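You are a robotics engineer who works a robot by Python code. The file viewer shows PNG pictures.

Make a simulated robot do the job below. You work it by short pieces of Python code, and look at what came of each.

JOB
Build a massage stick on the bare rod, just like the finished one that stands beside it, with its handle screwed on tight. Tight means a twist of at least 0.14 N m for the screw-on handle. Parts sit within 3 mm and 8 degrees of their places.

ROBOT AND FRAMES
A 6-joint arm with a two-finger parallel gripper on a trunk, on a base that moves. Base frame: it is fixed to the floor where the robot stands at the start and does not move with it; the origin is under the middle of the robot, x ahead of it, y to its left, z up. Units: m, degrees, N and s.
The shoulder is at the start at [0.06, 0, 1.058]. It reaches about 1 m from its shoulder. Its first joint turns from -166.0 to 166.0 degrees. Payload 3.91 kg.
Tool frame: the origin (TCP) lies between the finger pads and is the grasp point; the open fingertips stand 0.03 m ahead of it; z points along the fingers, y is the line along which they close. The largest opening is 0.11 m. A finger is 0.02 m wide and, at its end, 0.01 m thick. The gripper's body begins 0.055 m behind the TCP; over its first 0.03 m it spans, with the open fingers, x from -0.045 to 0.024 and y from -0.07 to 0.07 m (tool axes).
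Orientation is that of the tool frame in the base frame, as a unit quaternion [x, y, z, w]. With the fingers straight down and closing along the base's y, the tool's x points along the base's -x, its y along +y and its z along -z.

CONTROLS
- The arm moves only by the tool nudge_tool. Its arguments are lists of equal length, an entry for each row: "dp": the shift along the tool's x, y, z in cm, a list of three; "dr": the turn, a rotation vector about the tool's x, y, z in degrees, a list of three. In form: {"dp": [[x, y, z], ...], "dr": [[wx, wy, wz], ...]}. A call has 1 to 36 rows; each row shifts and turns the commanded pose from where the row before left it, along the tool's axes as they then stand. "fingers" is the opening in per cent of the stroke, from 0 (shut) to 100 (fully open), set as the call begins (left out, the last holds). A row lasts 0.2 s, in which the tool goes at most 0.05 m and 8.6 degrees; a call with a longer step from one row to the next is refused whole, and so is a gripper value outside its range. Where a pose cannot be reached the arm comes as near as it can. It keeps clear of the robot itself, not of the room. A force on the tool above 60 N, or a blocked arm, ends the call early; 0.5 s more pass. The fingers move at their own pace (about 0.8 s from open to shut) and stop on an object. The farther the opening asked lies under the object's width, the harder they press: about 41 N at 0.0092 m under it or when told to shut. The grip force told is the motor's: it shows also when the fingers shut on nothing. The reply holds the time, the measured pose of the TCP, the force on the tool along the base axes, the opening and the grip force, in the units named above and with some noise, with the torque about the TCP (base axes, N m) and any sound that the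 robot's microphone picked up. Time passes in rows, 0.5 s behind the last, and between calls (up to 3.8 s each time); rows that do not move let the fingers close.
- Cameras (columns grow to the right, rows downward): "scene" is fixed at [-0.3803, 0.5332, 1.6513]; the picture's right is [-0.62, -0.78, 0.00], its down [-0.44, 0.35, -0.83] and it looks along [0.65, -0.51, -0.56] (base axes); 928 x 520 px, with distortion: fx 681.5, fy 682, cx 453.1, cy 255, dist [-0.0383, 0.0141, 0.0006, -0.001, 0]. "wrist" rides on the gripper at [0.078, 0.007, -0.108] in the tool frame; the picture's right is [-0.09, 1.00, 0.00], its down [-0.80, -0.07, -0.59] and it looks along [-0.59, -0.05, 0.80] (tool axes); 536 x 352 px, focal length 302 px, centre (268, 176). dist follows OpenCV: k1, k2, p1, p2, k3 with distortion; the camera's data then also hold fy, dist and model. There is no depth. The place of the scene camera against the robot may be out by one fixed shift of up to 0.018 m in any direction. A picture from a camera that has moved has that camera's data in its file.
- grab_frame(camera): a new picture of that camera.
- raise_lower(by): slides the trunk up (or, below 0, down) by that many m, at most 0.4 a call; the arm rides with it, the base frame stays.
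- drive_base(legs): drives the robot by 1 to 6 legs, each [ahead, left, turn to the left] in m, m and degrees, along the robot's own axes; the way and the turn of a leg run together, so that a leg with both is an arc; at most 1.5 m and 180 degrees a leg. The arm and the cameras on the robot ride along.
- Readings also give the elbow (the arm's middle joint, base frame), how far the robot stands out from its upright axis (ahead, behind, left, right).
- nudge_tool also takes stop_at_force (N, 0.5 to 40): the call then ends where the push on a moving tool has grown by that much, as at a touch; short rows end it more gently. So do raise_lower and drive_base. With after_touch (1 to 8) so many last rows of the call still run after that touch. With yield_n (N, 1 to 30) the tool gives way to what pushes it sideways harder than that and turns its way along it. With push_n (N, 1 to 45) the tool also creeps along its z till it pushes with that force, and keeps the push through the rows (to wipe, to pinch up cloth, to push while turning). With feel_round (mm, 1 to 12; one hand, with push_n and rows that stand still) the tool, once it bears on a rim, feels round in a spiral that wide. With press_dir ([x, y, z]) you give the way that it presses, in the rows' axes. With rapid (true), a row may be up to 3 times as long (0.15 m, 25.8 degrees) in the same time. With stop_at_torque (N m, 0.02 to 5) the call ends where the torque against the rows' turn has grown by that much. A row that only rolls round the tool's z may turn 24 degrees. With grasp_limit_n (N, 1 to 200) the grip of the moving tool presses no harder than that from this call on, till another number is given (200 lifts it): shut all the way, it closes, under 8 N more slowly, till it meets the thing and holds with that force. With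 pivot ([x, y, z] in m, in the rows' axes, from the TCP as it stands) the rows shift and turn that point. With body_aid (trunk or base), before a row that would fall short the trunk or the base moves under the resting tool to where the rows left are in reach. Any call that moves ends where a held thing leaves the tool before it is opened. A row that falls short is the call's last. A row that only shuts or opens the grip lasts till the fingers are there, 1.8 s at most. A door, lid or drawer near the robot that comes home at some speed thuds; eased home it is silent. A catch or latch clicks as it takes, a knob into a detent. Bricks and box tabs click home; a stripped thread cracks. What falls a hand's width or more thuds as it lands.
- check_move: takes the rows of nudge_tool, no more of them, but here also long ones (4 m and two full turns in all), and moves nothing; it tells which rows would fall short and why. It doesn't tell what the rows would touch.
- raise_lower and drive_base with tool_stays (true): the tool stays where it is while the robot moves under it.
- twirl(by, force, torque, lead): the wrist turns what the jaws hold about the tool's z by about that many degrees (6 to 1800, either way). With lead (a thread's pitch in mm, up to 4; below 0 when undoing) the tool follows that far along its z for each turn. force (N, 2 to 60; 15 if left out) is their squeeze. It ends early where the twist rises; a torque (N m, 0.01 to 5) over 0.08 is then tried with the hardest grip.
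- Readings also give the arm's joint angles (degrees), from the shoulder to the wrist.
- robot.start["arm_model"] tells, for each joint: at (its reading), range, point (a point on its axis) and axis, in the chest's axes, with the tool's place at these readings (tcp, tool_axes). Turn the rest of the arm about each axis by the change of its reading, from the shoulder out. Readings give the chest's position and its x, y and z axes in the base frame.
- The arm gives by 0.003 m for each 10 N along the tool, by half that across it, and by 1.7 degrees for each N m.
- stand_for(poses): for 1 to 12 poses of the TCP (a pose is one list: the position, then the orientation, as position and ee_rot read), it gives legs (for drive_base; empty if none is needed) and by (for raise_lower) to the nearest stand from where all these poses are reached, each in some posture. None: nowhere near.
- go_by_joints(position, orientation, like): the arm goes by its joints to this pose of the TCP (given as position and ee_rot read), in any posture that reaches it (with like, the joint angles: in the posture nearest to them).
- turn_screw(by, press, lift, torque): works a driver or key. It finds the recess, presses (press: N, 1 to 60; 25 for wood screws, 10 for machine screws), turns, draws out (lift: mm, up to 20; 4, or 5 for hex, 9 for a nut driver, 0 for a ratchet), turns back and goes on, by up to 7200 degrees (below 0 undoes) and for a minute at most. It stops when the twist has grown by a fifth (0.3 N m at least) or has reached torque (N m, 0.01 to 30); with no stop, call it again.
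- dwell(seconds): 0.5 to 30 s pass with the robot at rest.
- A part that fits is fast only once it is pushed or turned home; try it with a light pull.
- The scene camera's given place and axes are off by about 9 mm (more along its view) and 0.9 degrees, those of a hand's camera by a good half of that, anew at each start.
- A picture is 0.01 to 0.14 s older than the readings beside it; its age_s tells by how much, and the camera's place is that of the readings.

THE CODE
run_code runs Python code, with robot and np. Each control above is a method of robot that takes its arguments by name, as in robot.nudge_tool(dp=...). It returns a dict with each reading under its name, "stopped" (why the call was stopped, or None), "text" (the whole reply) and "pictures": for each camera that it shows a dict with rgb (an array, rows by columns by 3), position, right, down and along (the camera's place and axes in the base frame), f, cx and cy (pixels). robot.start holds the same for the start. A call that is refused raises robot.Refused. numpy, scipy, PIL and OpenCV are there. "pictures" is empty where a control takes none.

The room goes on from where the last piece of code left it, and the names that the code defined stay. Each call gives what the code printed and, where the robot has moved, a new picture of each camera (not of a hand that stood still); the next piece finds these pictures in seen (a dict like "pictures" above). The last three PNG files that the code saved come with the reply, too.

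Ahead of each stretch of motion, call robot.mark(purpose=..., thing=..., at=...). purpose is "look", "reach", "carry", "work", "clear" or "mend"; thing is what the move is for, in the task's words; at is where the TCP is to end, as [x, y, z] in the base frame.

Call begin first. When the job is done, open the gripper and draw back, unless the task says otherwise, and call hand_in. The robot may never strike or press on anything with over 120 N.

Request:
begin()

```text
The code runs in /workdir/runs/start0.
time_s: 0.0
position: [0.2074, -0.4243, 1.1621]
ee_rot: [0.0, 1.0, 0.002, 0.0]
ft_force: [0.4, 0.6, 0.6]
moment: [0.0, -0.01, -0.03]
finger_gap: 0.11
grip_force: 0.1
joint angles: [62.4, 19.6, 0.0, 80.3, 0.0, 80.1, -62.4]
elbow: [0.1037, -0.0841, 1.4808]
trunk travel left (down, up): [-0.473, 0.067]
robot x, y, heading: [0.0021, -0.001, -0.3]
stands out: [0.314, 0.28, 0.28, 0.494]
chest position: [0.0008, -0.0018, 1.058]
chest axes: [[1.0, 0.0, 0.0], [0.0, 1.0, 0.0012], [0.0, -0.0012, 1.0]]
at 0 s; pictures: scene, wrist
```

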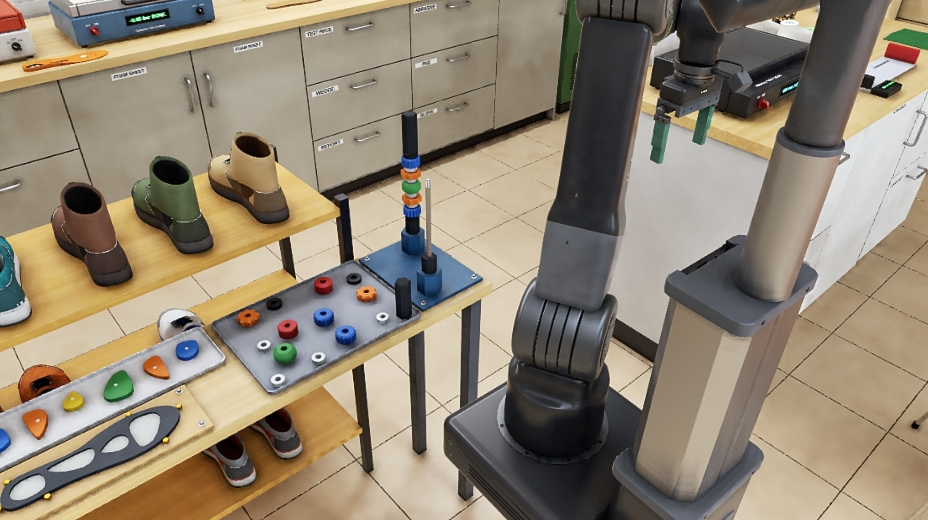

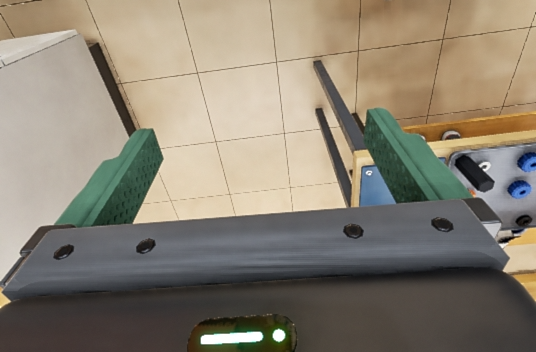

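```python
import cv2, pprint
from PIL import Image
s=robot.start
print(s.keys())
for k,v in s.items():
    if k not in('pictures','text'): print(k, v)
for c,p in s['pictures'].items():
    print(c,{k:v for k,v in p.items() if k!='rgb'})
im=s['pictures']['scene']['rgb']
Image.fromarray(im[90:410,200:510]).resize((1240,1280),Image.LANCZOS).save('a.png')
Image.fromarray(im[100:310,370:470]).resize((700,1470),Image.BICUBIC).save('b.png')
```

```text
dict_keys(['stopped', 'text', 'time_s', 'position', 'ee_rot', 'ft_force', 'moment', 'finger_gap', 'grip_force', 'joint angles', 'elbow', 'trunk travel left (down, up)', 'robot x, y, heading', 'stands out', 'chest position', 'chest axes', 'pictures', 'arm_model'])
stopped None
time_s 0.0
position [0.2074, -0.4243, 1.1621]
ee_rot [0.0, 1.0, 0.002, 0.0]
ft_force [0.4, 0.6, 0.6]
moment [0.0, -0.01, -0.03]
finger_gap 0.11
grip_force 0.1
joint angles [62.4, 19.6, 0.0, 80.3, 0.0, 80.1, -62.4]
elbow [0.1037, -0.0841, 1.4808]
trunk travel left (down, up) [-0.473, 0.067]
robot x, y, heading [0.0021, -0.001, -0.3]
stands out [0.314, 0.28, 0.28, 0.494]
chest position [0.0008, -0.0018, 1.058]
chest axes [[1.0, 0.0, 0.0], [0.0, 1.0, 0.0012], [0.0, -0.0012, 1.0]]
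arm_model {'at': [62.44, 19.6, 0.0, 80.32, -0.01, 80.09, -62.44], 'range': [[-164.0, 164.0], [-84.0, 118.0], [0.0, 0.0], [2.0, 152.0], [-164.0, 164.0], [-115.0, 115.0], [-172.0, 172.0]], 'point': [[0.06, 0.001, -0.1799], [0.06, 0.0012, 0.0001], [0.08, -0.037, 0.1217], [0.1049, -0.0843, 0.4221], [0.1534, -0.1774, 0.3531], [0.2073, -0.4213, 0.3113], [0.2073, -0.4214, 0.2413]], 'axis': [[0.0, -0.0012, -1.0], [0.8865, 0.4627, -0.0005], [0.0, 0.0, 0.0], [0.8865, 0.4627, -0.0005], [0.4558, -0.8735, -0.1711], [0.8865, 0.4627, -0.0006], [-0.0001, -0.0012, -1.0]], 'slides': [False, False, False, False, False, False, False], 'tcp': [0.2073, -0.4216, 0.1063], 'tool_axes': [[-1.0, 0.0, 0.0001], [0.0, 1.0, -0.0012], [-0.0001, -0.0012, -1.0]]}
scene {'position': array([-0.3803,  0.5332,  1.6513]), 'right': array([-0.6208, -0.784 ,  0.    ]), 'down': array([-0.4419,  0.3499, -0.826 ]), 'along': array([ 0.6476, -0.5128, -0.5636]), 'f': 681.5, 'cx': 453.1, 'cy': 255.0, 'fy': 682.0, 'dist': array([-0.0383,  0.0141,  0.0006, -0.001 ,  0.    ]), 'model': 'radial', 'age_s': 0.077}
wrist {'position': array([ 0.1289, -0.4185,  1.2705]), 'right': array([0.0873, 0.9962, 0.0027]), 'down': array([ 0.8013, -0.0718,  0.594 ]), 'along': array([ 0.592 , -0.0496, -0.8044]), 'f': 301.6, 'cx': 268.0, 'cy': 176.0, 'age_s': 0.07}
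at 0 s; pictures: a.png, b.png
```

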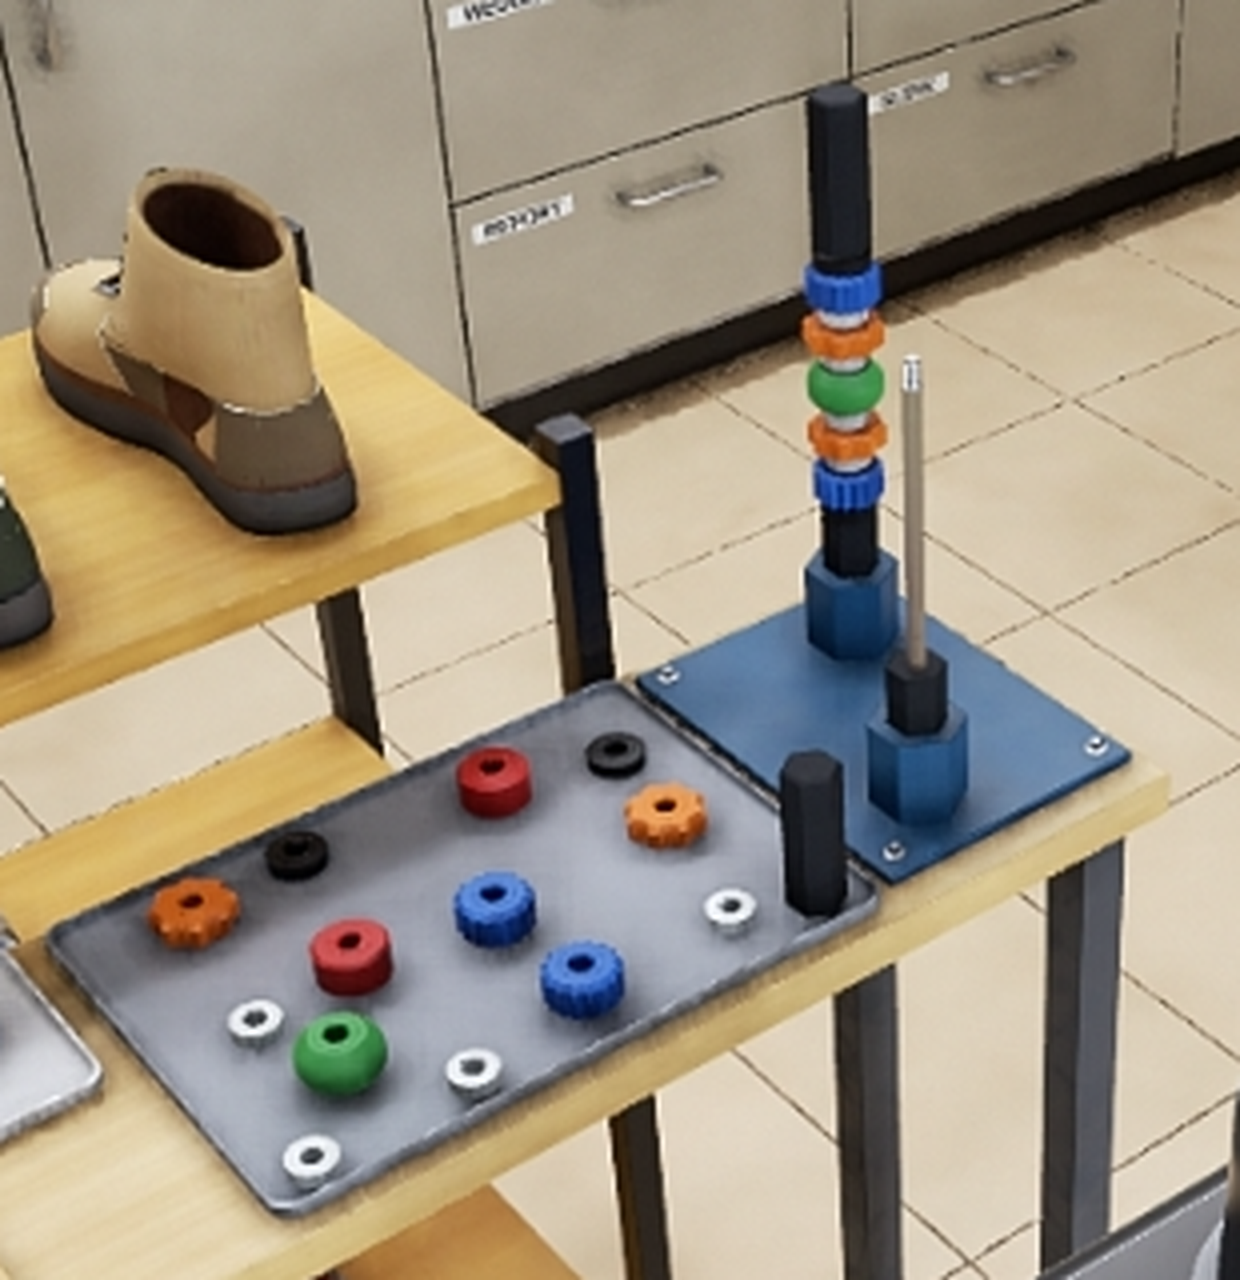

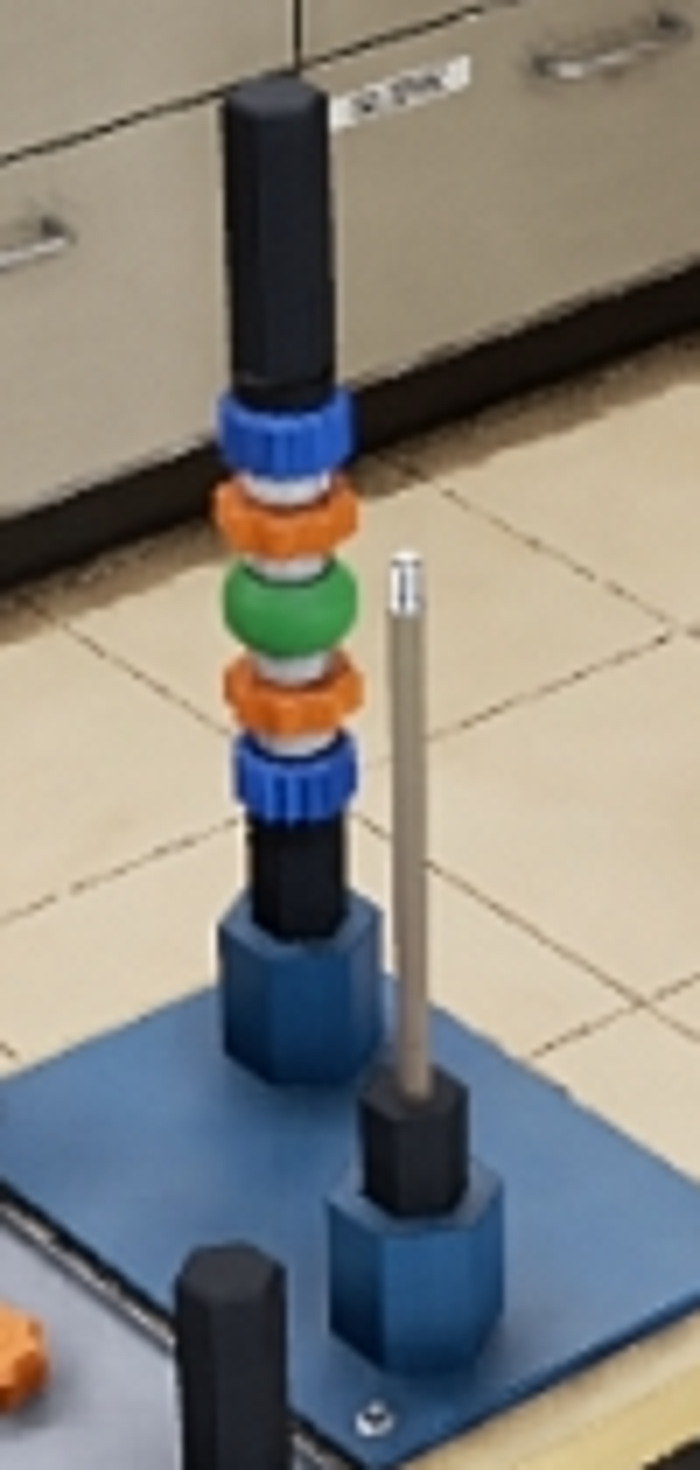

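```python
def grab(cam,n=1):
    acc=None
    for i in range(n):
        r=robot.grab_frame(camera=cam)
        p=r['pictures'][cam]
        acc=p['rgb'].astype(float) if acc is None else acc+p['rgb']
    p=dict(p); p['rgb']=(acc/n).round().astype(np.uint8); p['mean']=acc/n
    return p
def crop(p,x0,y0,x1,y1,k,name,gamma=1.0,grid=0):
    im=p['rgb'] if isinstance(p,dict) else p
    a=(255*(im[y0:y1,x0:x1]/255.)**gamma).astype(np.uint8)
    a=cv2.resize(a,None,fx=k,fy=k,interpolation=cv2.INTER_CUBIC)
    if grid:
        for x in range((x0//grid+1)*grid,x1,grid):
            X=int((x-x0+.5)*k); cv2.line(a,(X,0),(X,8),(255,0,0),1); cv2.putText(a,str(x),(X-12,20),0,.4,(255,0,0),1)
        for y in range((y0//grid+1)*grid,y1,grid):
            Y=int((y-y0+.5)*k); cv2.line(a,(0,Y),(8,Y),(255,0,0),1); cv2.putText(a,str(y),(10,Y+4),0,.4,(255,0,0),1)
    Image.fromarray(a).save(name)
S0=grab('scene',8); W0=grab('wrist',8)
crop(S0,385,105,450,265,9,'a.png',0.55,10)
crop(W0,340,110,536,260,6,'b.png',0.8,10)
crop(S0,200,250,500,400,5,'c.png',0.8,10)
print(robot.grab_frame(camera='wrist')['text'])
```

```text
taken
at 0 s; pictures: a.png, b.png, c.png
```

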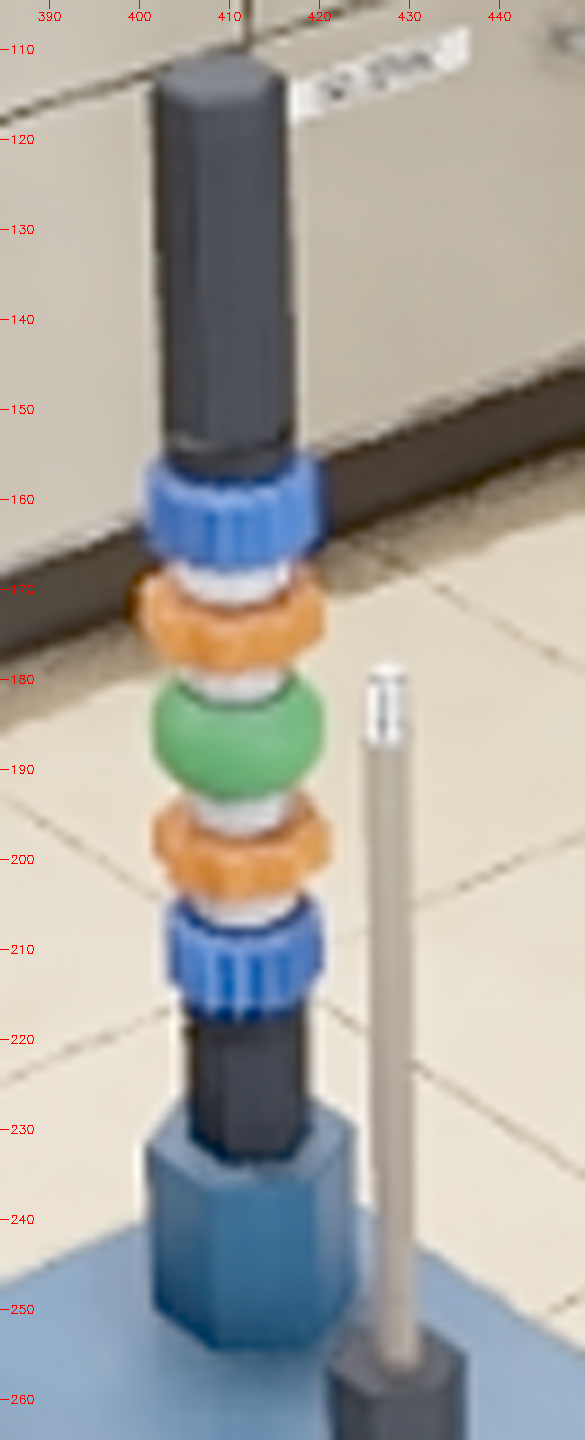

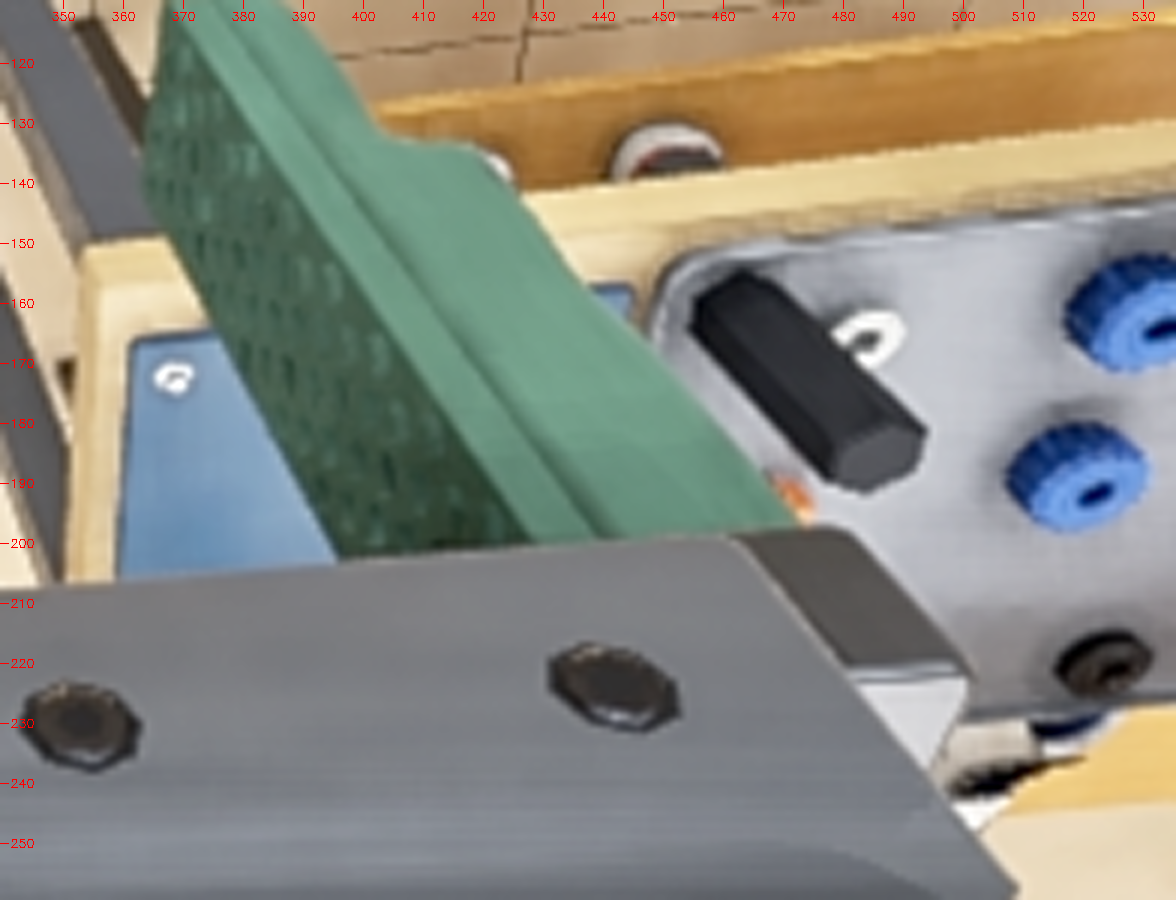

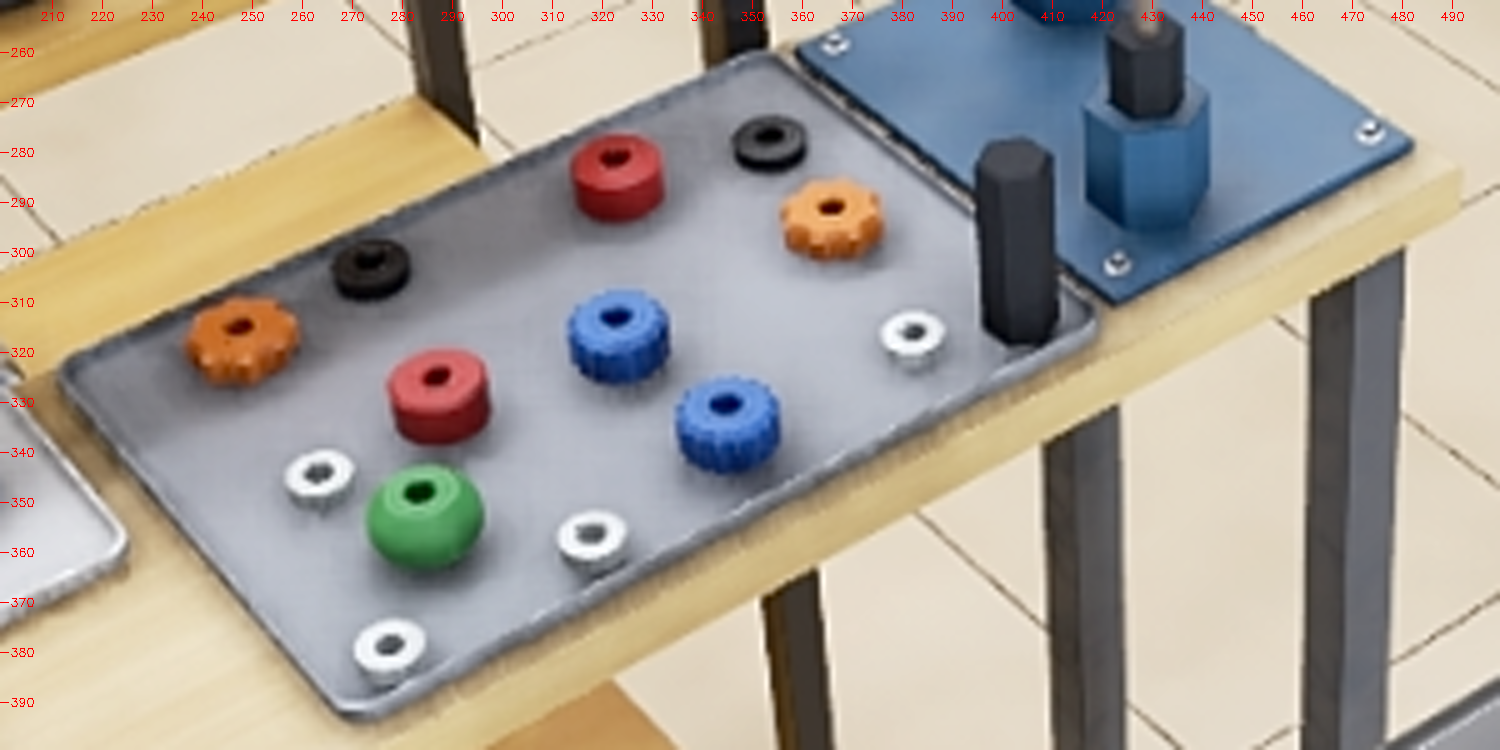

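```python
from scipy.spatial.transform import Rotation as Rot
def ray(p,u,v):
    if 'dist' in p:
        K=np.array([[p['f'],0,p['cx']],[0,p['fy'],p['cy']],[0,0,1]])
        x,y=cv2.undistortPoints(np.array([[[u,v]]],float),K,np.array(p['dist']))[0,0]
    else: x,y=(u-p['cx'])/p['f'],(v-p['cy'])/p['f']
    d=p['right']*x+p['down']*y+p['along']
    return np.array(p['position']),d/np.linalg.norm(d)
def proj(p,X):
    X=np.atleast_2d(X)-p['position']
    c=np.stack([X@p['right'],X@p['down'],X@p['along']],1)
    if 'dist' in p:
        K=np.array([[p['f'],0,p['cx']],[0,p['fy'],p['cy']],[0,0,1]])
        return cv2.projectPoints(c,np.zeros(3),np.zeros(3),K,np.array(p['dist']))[0][:,0]
    return np.stack([p['cx']+p['f']*c[:,0]/c[:,2],p['cy']+p['f']*c[:,1]/c[:,2]],1)
def tri(obs):
    A=np.zeros((3,3));b=np.zeros(3);R=[]
    for p,u,v in obs:
        o,d=ray(p,u,v);M=np.eye(3)-np.outer(d,d);A+=M;b+=M@o;R.append((o,M))
    X=np.linalg.solve(A,b)
    return X,[float(np.linalg.norm(M@(X-o))) for o,M in R]
def onz(p,u,v,z):
    o,d=ray(p,u,v);return o+d*(z-o[2])/d[2]
np.set_printoptions(precision=4,suppress=True,linewidth=150)
for n,a,b in [('screw',(473.5,276),(368.5,172.5)),('handle top',(402.3,280.5),(485.5,185.5)),('white',(382,316),(484,166)),('blueA',(323,313),(522,191.5)),('blueB',(344.7,330.3),(533,164)),('black',(353.5,276.5),(525,222)),('corner',(491.5,284),(353,151))]:
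    print(n,*tri([(S0,*a),(W0,*b)]))
```

```text
screw [ 0.5156 -0.2416  0.7777] [0.01189530745198078, 0.011895307451980678]
handle top [ 0.5088 -0.0538  0.8531] [0.013509417861858214, 0.013509417861858447]
white [ 0.5215 -0.0103  0.7784] [0.013551773890309197, 0.013551773890309215]
blueA [0.5892 0.0839 0.7889] [0.014316036315476907, 0.014316036315476947]
blueB [0.5179 0.0764 0.7889] [0.014128677735248583, 0.014128677735248583]
black [0.5722 0.0234 0.8734] [0.0020811303892857816, 0.002081130389285997]
corner [ 0.4798 -0.2693  0.7592] [0.018213383188962772, 0.018213383188962817]
at 0 s; pictures: none, as the robot has not moved
```

```python
def zat(p,xy,u,v):
    o,d=ray(p,u,v); t=((np.array(xy[:2])-o[:2])@d[:2])/(d[:2]@d[:2]); return (o+t*d)
zt=0.775
rb=onz(S0,429.3,289,zt); mb=onz(S0,412.8,248.5,zt); print('rod base',rb,'model base',mb, np.linalg.norm(rb-mb))
for n,uv in [('socket top',(429,269.5)),('handle top',(428.7,256)),('thread start',(427.5,187)),('tip',(427.4,179))]: print(n,zat(S0,rb,*uv))
for n,uv in [('socket top',(412.4,229.5)),('top',(409,113)),('handle bot',(410,151)),('blue top',(410.3,155))]: print(n,zat(S0,mb,*uv))
hb=onz(S0,403.7,315,zt);print('handle',hb,zat(S0,hb,402.3,280.5))
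P={'k1':(353.5,276.5,.008),'k2':(274,301.5,.008),'r1':(323,281,.02),'r2':(287,325,.02),'o1':(366,291,.014),'o2':(247.5,315,.014),'b1':(323,313,.02),'b2':(344.7,330.3,.02),'w1':(382,316,.008),'w2':(263.5,344,.008),'w3':(318,356.3,.008),'w4':(277.5,378.5,.008),'g':(283.5,348,.03)}
for k,(u,v,h) in P.items(): print(k,onz(S0,u,v,zt+h))
for uv in [(352,260),(420,315),(270,394),(211,324)]: print('tray',onz(S0,*uv,zt+.005))
for z in(0.85,0.9,0.95): print(onz(S0,339,212,z),onz(S0,0,345,z))
crop(S0,620,20,760,180,8,'a.png',0.55,10)
crop(S0,0,120,380,420,3,'b.png',0.8,20)
```

```text
rod base [ 0.5575 -0.1449  0.775 ] model base [ 0.7054 -0.2076  0.775 ] 0.16060069330115018
socket top [ 0.5573 -0.1452  0.8259]
handle top [ 0.5573 -0.1452  0.8599]
thread start [ 0.5567 -0.146   1.0207]
tip [ 0.5566 -0.1461  1.038 ]
socket top [ 0.7049 -0.2082  0.8268]
top [ 0.7036 -0.2102  1.1076]
handle bot [ 0.7041 -0.2094  1.0224]
blue top [ 0.7039 -0.2097  1.0131]
handle [ 0.52   -0.0524  0.775 ] [ 0.5196 -0.053   0.8615]
k1 [ 0.6865 -0.0369  0.783 ]
k2 [0.7133 0.1376 0.783 ]
r1 [0.698  0.0301 0.795 ]
r2 [0.6149 0.1563 0.795 ]
o1 [ 0.6189 -0.0265  0.789 ]
o2 [0.6988 0.2015 0.789 ]
b1 [0.6039 0.0831 0.795 ]
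b2 [0.5319 0.0764 0.795 ]
w1 [ 0.5361 -0.0112  0.783 ]
w2 [0.606  0.2121 0.783 ]
w3 [0.5116 0.1473 0.783 ]
w4 [0.5052 0.233  0.783 ]
g [0.548  0.1961 0.805 ]
tray [ 0.7462 -0.0693  0.78  ]
tray [ 0.4946 -0.0747  0.78  ]
tray [0.4816 0.2596 0.78  ]
tray [0.7287 0.2671 0.78  ]
[ 0.841 -0.099  0.85 ] [0.8168 0.6068 0.85  ]
[ 0.7648 -0.0596  0.9   ] [0.7421 0.6022 0.9   ]
[ 0.6886 -0.0201  0.95  ] [0.6674 0.5976 0.95  ]
at 0 s; pictures: a.png, b.png
```

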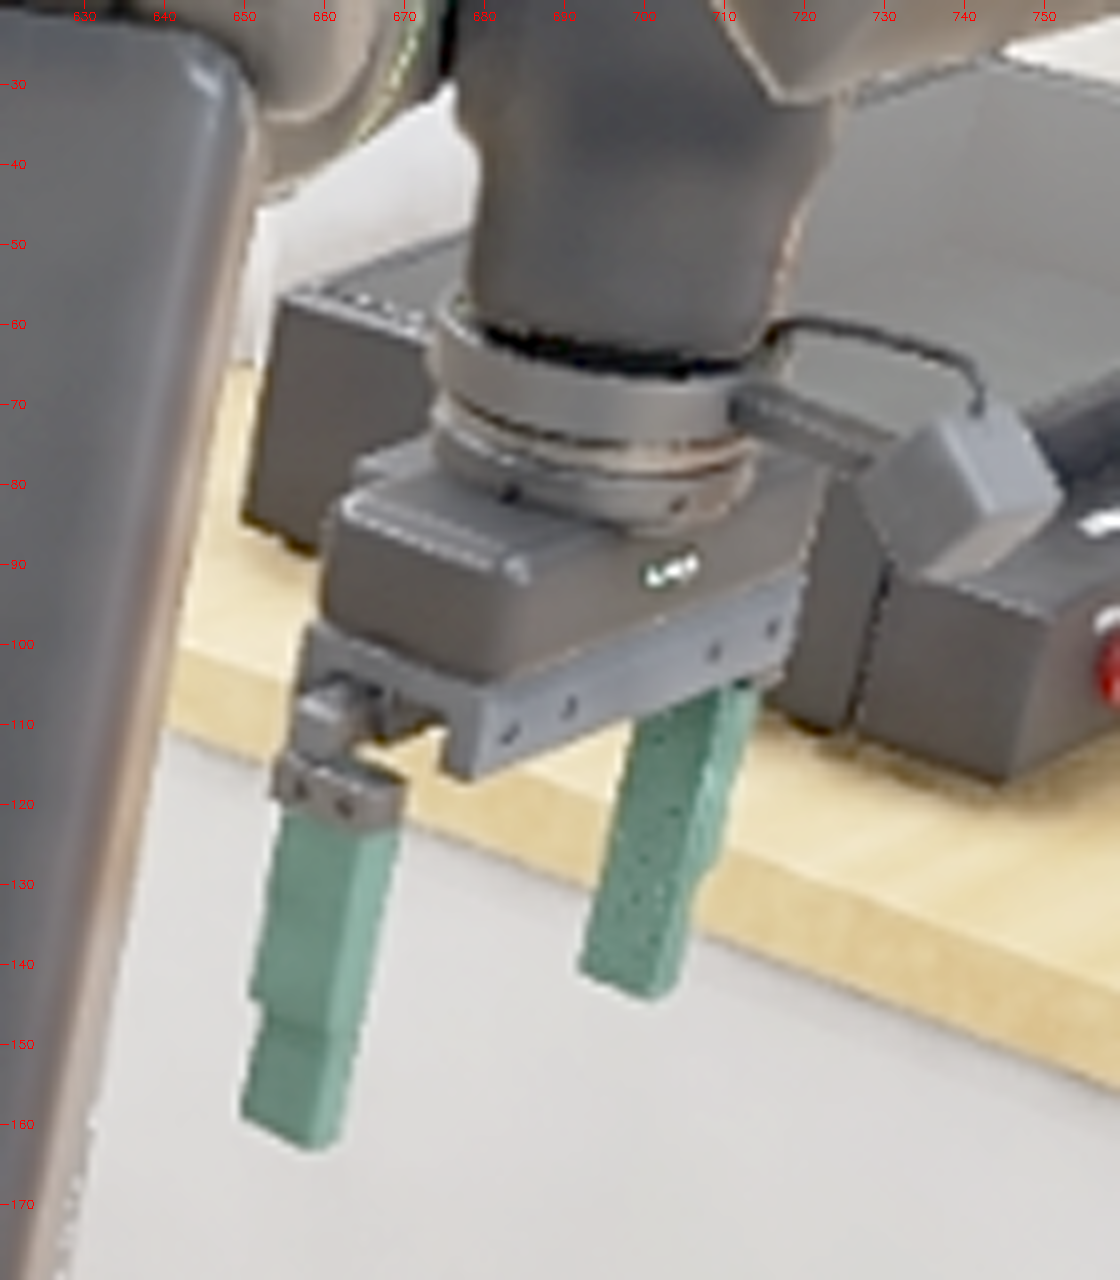

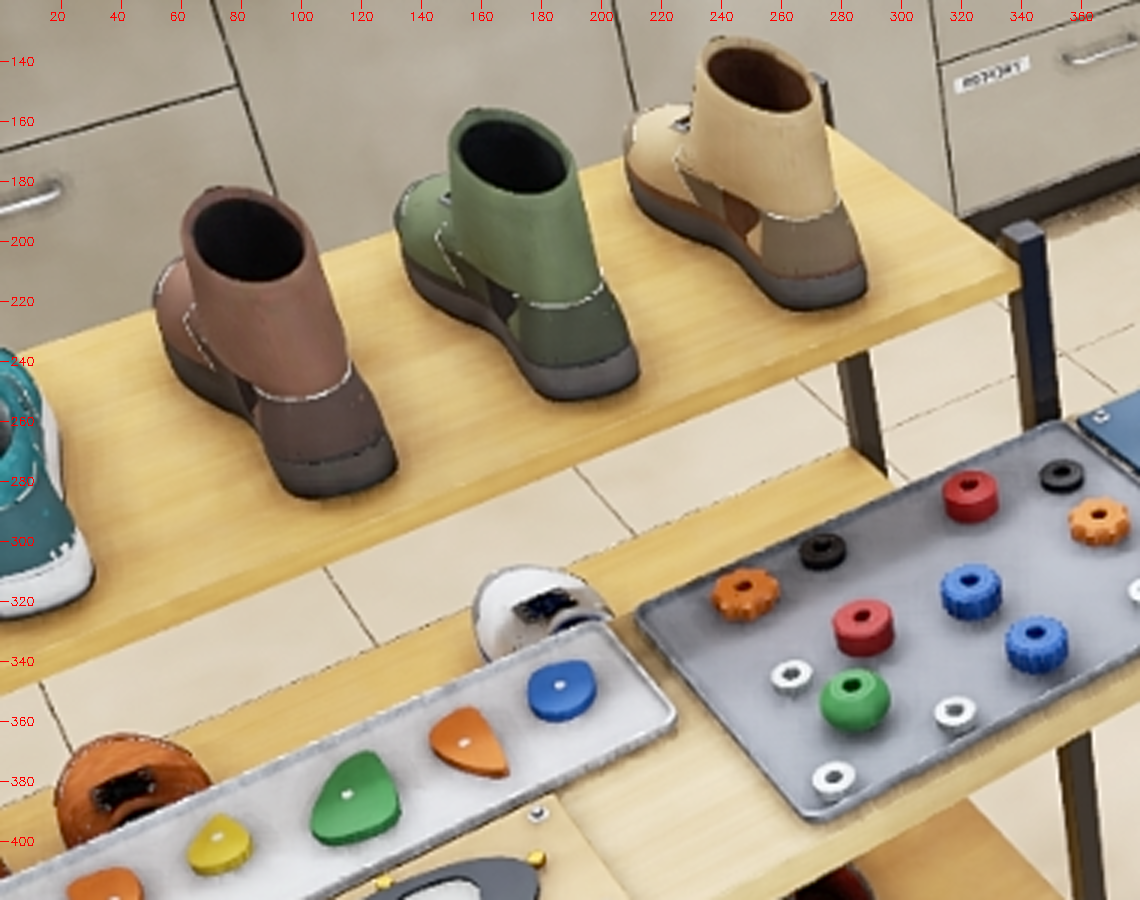

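```python
pos=np.array(s['position']);R0=Rot.from_quat(s['ee_rot']).as_matrix()
def T(pt,pos=pos,R=R0): return pos+np.array(pt)@R.T
pts={'t+a':(0.01,0.055,0.03),'t+b':(-0.01,0.055,0.03),'t+c':(0.01,0.065,0.03),'t+d':(-0.01,0.065,0.03),'t-a':(0.01,-0.055,0.03),'t-b':(-0.01,-0.055,0.03),'t-c':(0.01,-0.065,0.03),'cam':(0.078,0.007,-0.108),'body':(0.024,0.055,-0.055)}
for k,v in pts.items(): print(k,proj(S0,T(v))[0])
print((W0['position']-pos)@R0, W0['right']@R0,W0['down']@R0,W0['along']@R0)
for k,v in pts.items(): 
    if k[0]=='t':print(k,proj(W0,T(v))[0])
crop(W0,0,60,536,352,3,'a.png',0.8,20)
crop(S0,700,50,770,110,16,'b.png',0.55,5)
```

```text
t+a [662.5002 169.4994]
t+b [652.8126 165.1912]
t+c [658.7654 171.1851]
t+d [649.0731 166.8383]
t-a [701.3383 151.9696]
t-b [691.7254 148.0522]
t-c [704.6766 150.4628]
cam [733.5815  95.9772]
body [678.9108 124.5826]
[ 0.0785  0.0062 -0.1084] [-0.0873  0.9962  0.0013] [-0.8013 -0.0694 -0.5943] [-0.592  -0.0528  0.8042]
t+a [378.6096 113.9031]
t+b [373.749  148.4702]
t+c [399.2038 112.2748]
t+d [392.8087 147.0756]
t-a [161.3322 131.0825]
t-b [172.0539 163.2277]
t-c [142.3843 132.5807]
at 0 s; pictures: a.png, b.png
```

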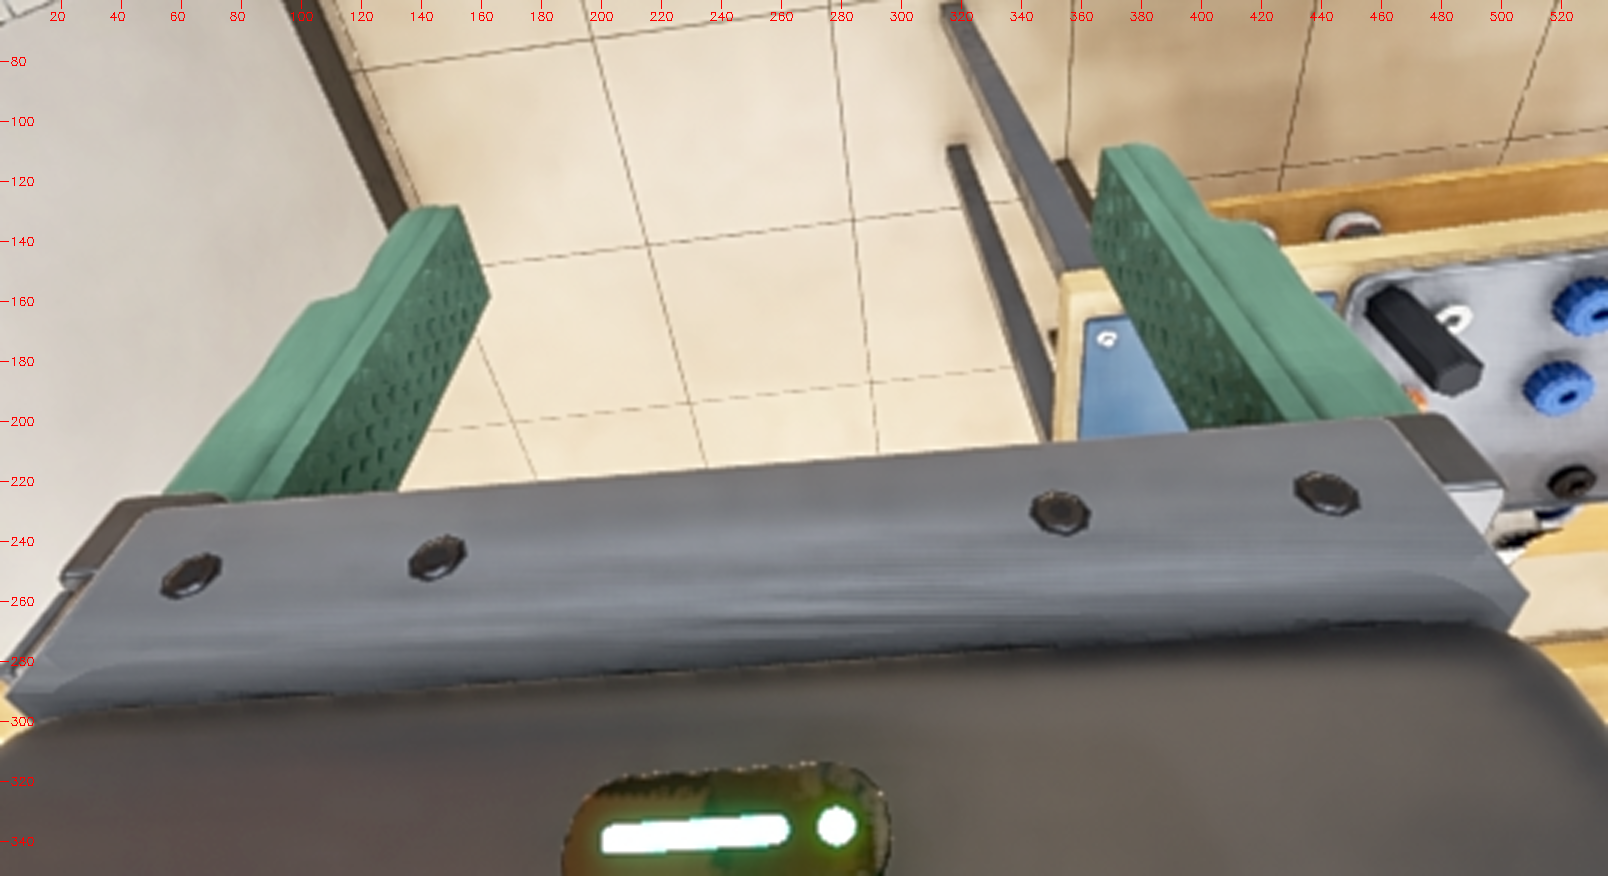

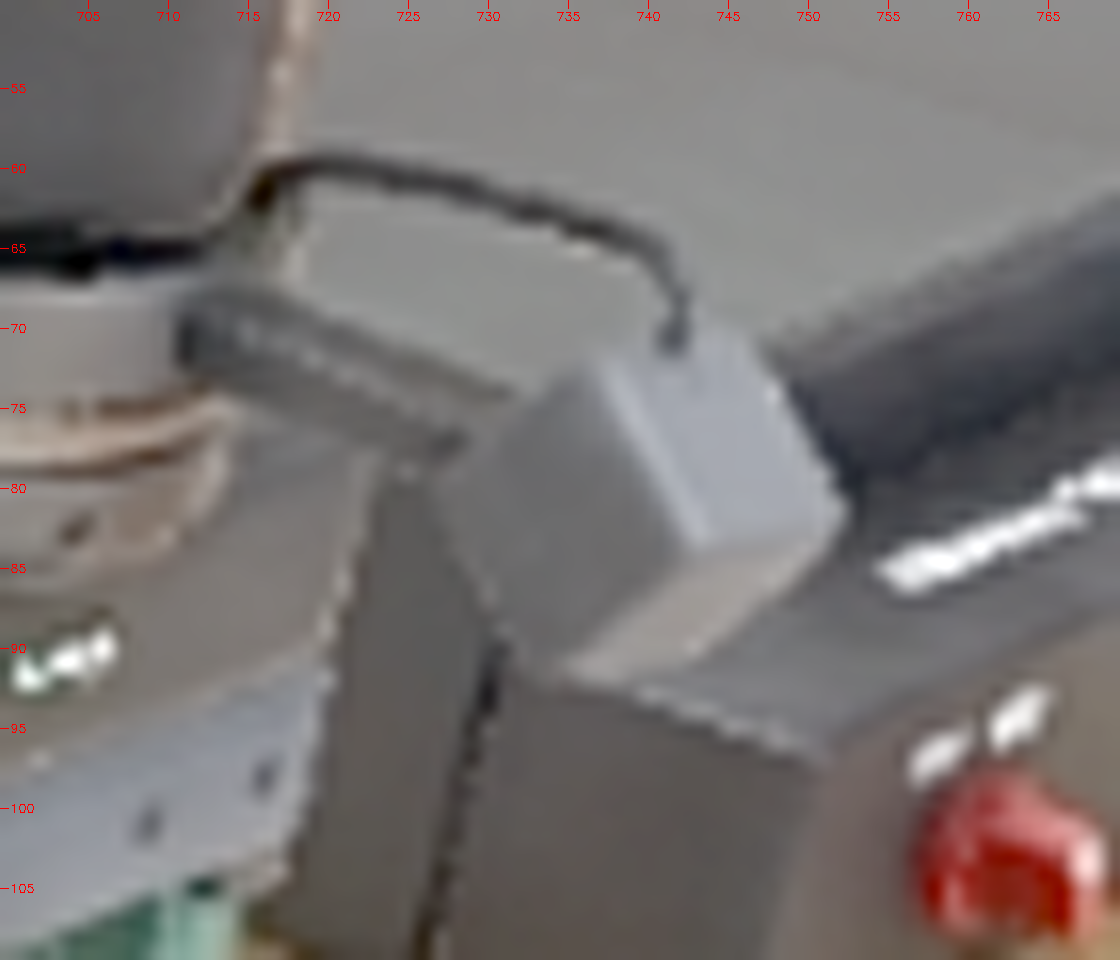

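```python
S0=grab('scene',24)
def bright(p,x0,y0,x1,y1,k,hi=90,lo=0):
    a=np.clip((p['mean'][y0:y1,x0:x1]-lo)/(hi-lo),0,1)*255
    return cv2.resize(a.astype(np.uint8),None,fx=k,fy=k,interpolation=cv2.INTER_CUBIC)
Image.fromarray(np.hstack([bright(S0,397,205,427,245,16),bright(S0,395,135,425,175,16),bright(S0,414,243,444,283,16)])).save('a.png')
for v in (217.8,207.5,204.5,196,193,183,179.5,171.5,167.5,158): print(v,zat(S0,mb,411,v)[2])
```

```text
217.8 0.8579236718163347
207.5 0.8846071037707249
204.5 0.8922825082980286
196 0.9137983291819063
193 0.9213117482083478
183 0.9460599821091561
179.5 0.9546158563292931
171.5 0.9739700843231514
167.5 0.9835433730257933
158 1.0060082926474925
at 0 s; pictures: a.png
```

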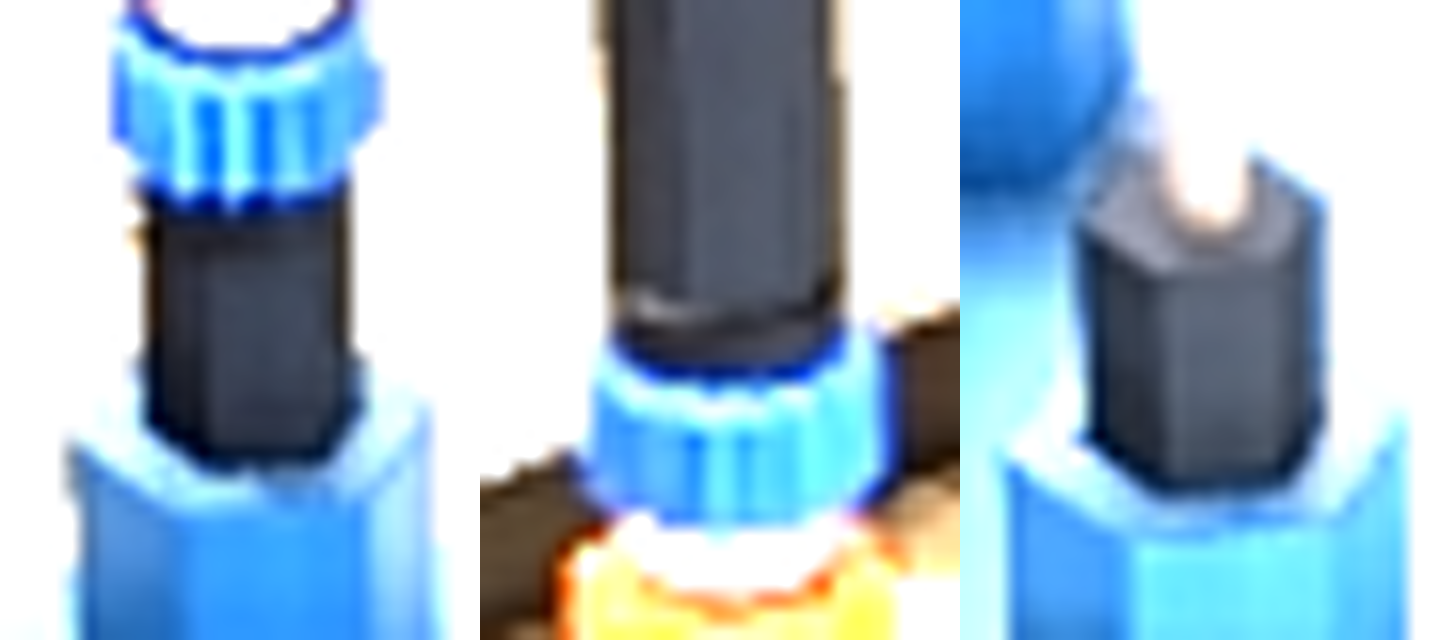

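```python
from scipy.spatial.transform import Slerp
from scipy.interpolate import PchipInterpolator
Z=np.array([0,0,1.])
def Rt(L,th=45):
    Lv=np.array([np.cos(np.radians(L)),np.sin(np.radians(L)),0]);t=np.radians(th)
    z=-np.sin(t)*Lv-np.cos(t)*Z;x=-np.cos(t)*Lv+np.sin(t)*Z
    return np.stack([x,np.cross(z,x),z],1)
G=np.array([-0.01,0,0.03])
def tcp(g,R): return np.array(g,float)-R@G
st={'p':pos.copy(),'R':R0.copy(),'r':s}
LOG=[]
def rows_from(poses,p=None,R=None):
    p=st['p'] if p is None else p;R=st['R'] if R is None else R
    dp=[];dr=[]
    for q,Q in poses:
        dp.append((100*R.T@(q-p)).tolist());dr.append(np.degrees(Rot.from_matrix(R.T@Q).as_rotvec()).tolist());p,R=q,Q
    return dp,dr
def path(wps,v=0.042,w=7.8,blend=0.04,acc=0.014,vend=0.004):
    # wps: list of (tcp,R); corners are rounded, speed ramps up and down
    Ps=[st['p']]+[np.array(a,float) for a,b in wps];Rs=[st['R']]+[b for a,b in wps]
    k=v/np.radians(w)
    seg=[max(np.linalg.norm(Ps[i+1]-Ps[i]),k*Rot.from_matrix(Rs[i].T@Rs[i+1]).magnitude(),1e-6) for i in range(len(wps))]
    S=np.r_[0,np.cumsum(seg)];sl=Slerp(S,Rot.from_matrix(np.array(Rs)));Ps=np.array(Ps)
    def at(x):
        b=min(blend/2,x,S[-1]-x);xs=np.clip(x+np.linspace(-b,b,9),0,S[-1])
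        return np.array([np.interp(xs,S,Ps[:,j]).mean() for j in range(3)]),sl(xs).mean().as_matrix()
    n=1
    while True:
        i=np.arange(n);sp=np.minimum(v,np.minimum(acc*(i+0.7),vend+acc*(n-1-i)))
        if sp.sum()>=S[-1]:break
        n+=1
    xs=np.cumsum(sp)/sp.sum()*S[-1]
    return [at(min(x,S[-1])) for x in xs]
def upd(r,target=None):
    st['r']=r;m=np.array(r['position']);M=Rot.from_quat(r['ee_rot']).as_matrix();st['m']=m;st['M']=M
    if target is None or r['stopped']: st['p'],st['R']=m.copy(),M.copy()
    else: st['p'],st['R']=target
    e=Rot.from_matrix(M@st['R'].T).as_rotvec()
    print('t',r['time_s'],'G',m+M@G,'err mm',(1000*(m-st['p'])).round(1),'deg',np.degrees(e).round(2),'F',r['ft_force'],'M',r['moment'],'gap',r['finger_gap'],r['grip_force'],'stop:',r['stopped'])
    for l in r['text'].split('\n'):
        if l.split(':')[0] not in ('time_s','position','ee_rot','ft_force','moment','finger_gap','grip_force','joint angles','elbow','trunk travel left (down, up)','robot x, y, heading','stands out','chest position','chest axes'): print('  >',l)
    LOG.append(r);return r
def run(poses,**kw):
    dp,dr=rows_from(poses)
    return upd(robot.nudge_tool(dp=dp,dr=dr,**kw),poses[-1])
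def chk(poses):
    dp,dr=rows_from(poses);print(robot.check_move(dp=dp,dr=dr)['text'])
R=Rt(110)
ws=[(tcp((0.52,-0.08,1.14),R),R),(tcp((0.68,-0.04,0.775),Rt(115)),Rt(115)),(tcp((0.55,-0.15,1.07),R),R),(tcp((0.55,-0.15,0.86),R),R),(tcp((0.55,-0.15,1.07),R),R),(tcp((0.50,0.23,0.775),Rt(100)),Rt(100)),(tcp((0.70,0.2,0.775),Rt(120)),Rt(120)),(tcp((0.53,-0.01,0.775),Rt(85)),Rt(85))]
chk(ws)
am=s['arm_model'];idx=[0,1,3,4,5,6]
def fk(q):
    p=np.array(am['tcp']);R=np.array(am['tool_axes']).T
    for j in idx[::-1]:
        Q=Rot.from_rotvec(np.array(am['axis'][j])*np.radians(q[j]-am['at'][j])).as_matrix();c=np.array(am['point'][j]);p=c+Q@(p-c);R=Q@R
    return p+np.array(s['chest position']),R
from scipy.optimize import least_squares
def ik(p,R,q0):
    def f(x):
        q=np.zeros(7);q[idx]=x;a,B=fk(q);return np.r_[a-p,0.2*Rot.from_matrix(B@R.T).as_rotvec()]
    q=np.zeros(7);q[idx]=least_squares(f,np.array(q0)[idx]).x;return q
q=am['at']
for a,b in path(ws[:1]): q=ik(a,b,q)
for a,b in ws: q=ik(a,b,q);print(q.round(0))
```

```text
every row is in reach
[-16.  19.   0.  99. -50.  68. -72.]
[-13.  69.   0.  83. -74.  46. -39.]
[ -5.  27.   0. 102. -57.  54. -69.]
[ -0.  51.   0. 110. -90.  42. -28.]
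[ -5.  27.   0. 102. -57.  54. -69.]
[-49.  69.   0.  79. -36.  68. -26.]
[-35.  76.   0.  61. -53.  61. -51.]
[-22.  65.   0.  93. -48.  58. -23.]
at 0 s; pictures: scene, wrist
```

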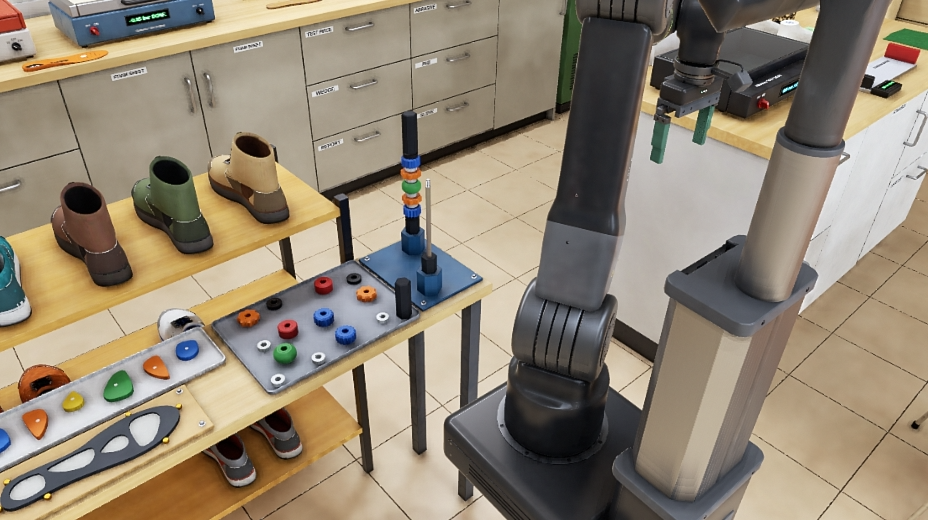

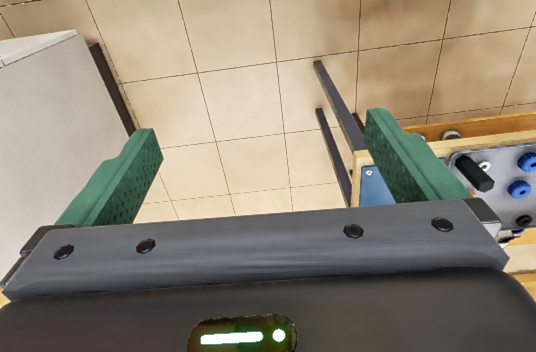

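```python
R=Rt(110);tp=tcp((0.53,-0.07,1.13),R)
robot.mark(purpose='reach',thing='black ring',at=tp.tolist())
r=run(path([(tp,R)]),fingers=50)
W1=grab('wrist',6);S1=grab('scene',6);W1['pose']=(st['m'],st['M']);W0['pose']=(pos,R0);S1['pose']=W1['pose']
crop(W1,0,0,536,260,3,'a.png',0.8,20)
```

```text
t 4.7 G [ 0.5318 -0.0716  1.1295] err mm [ 1.8 -1.6 -0.5] deg [-0.01  0.08 -0.03] F [-0.2, -0.5, 0.0] M [0.01, 0.01, -0.02] gap 0.055 0.1 stop: None
  > joints allow a turn about the tool's z of: [240.0, -100.0]
at 5 s; pictures: scene, wrist, a.png
```

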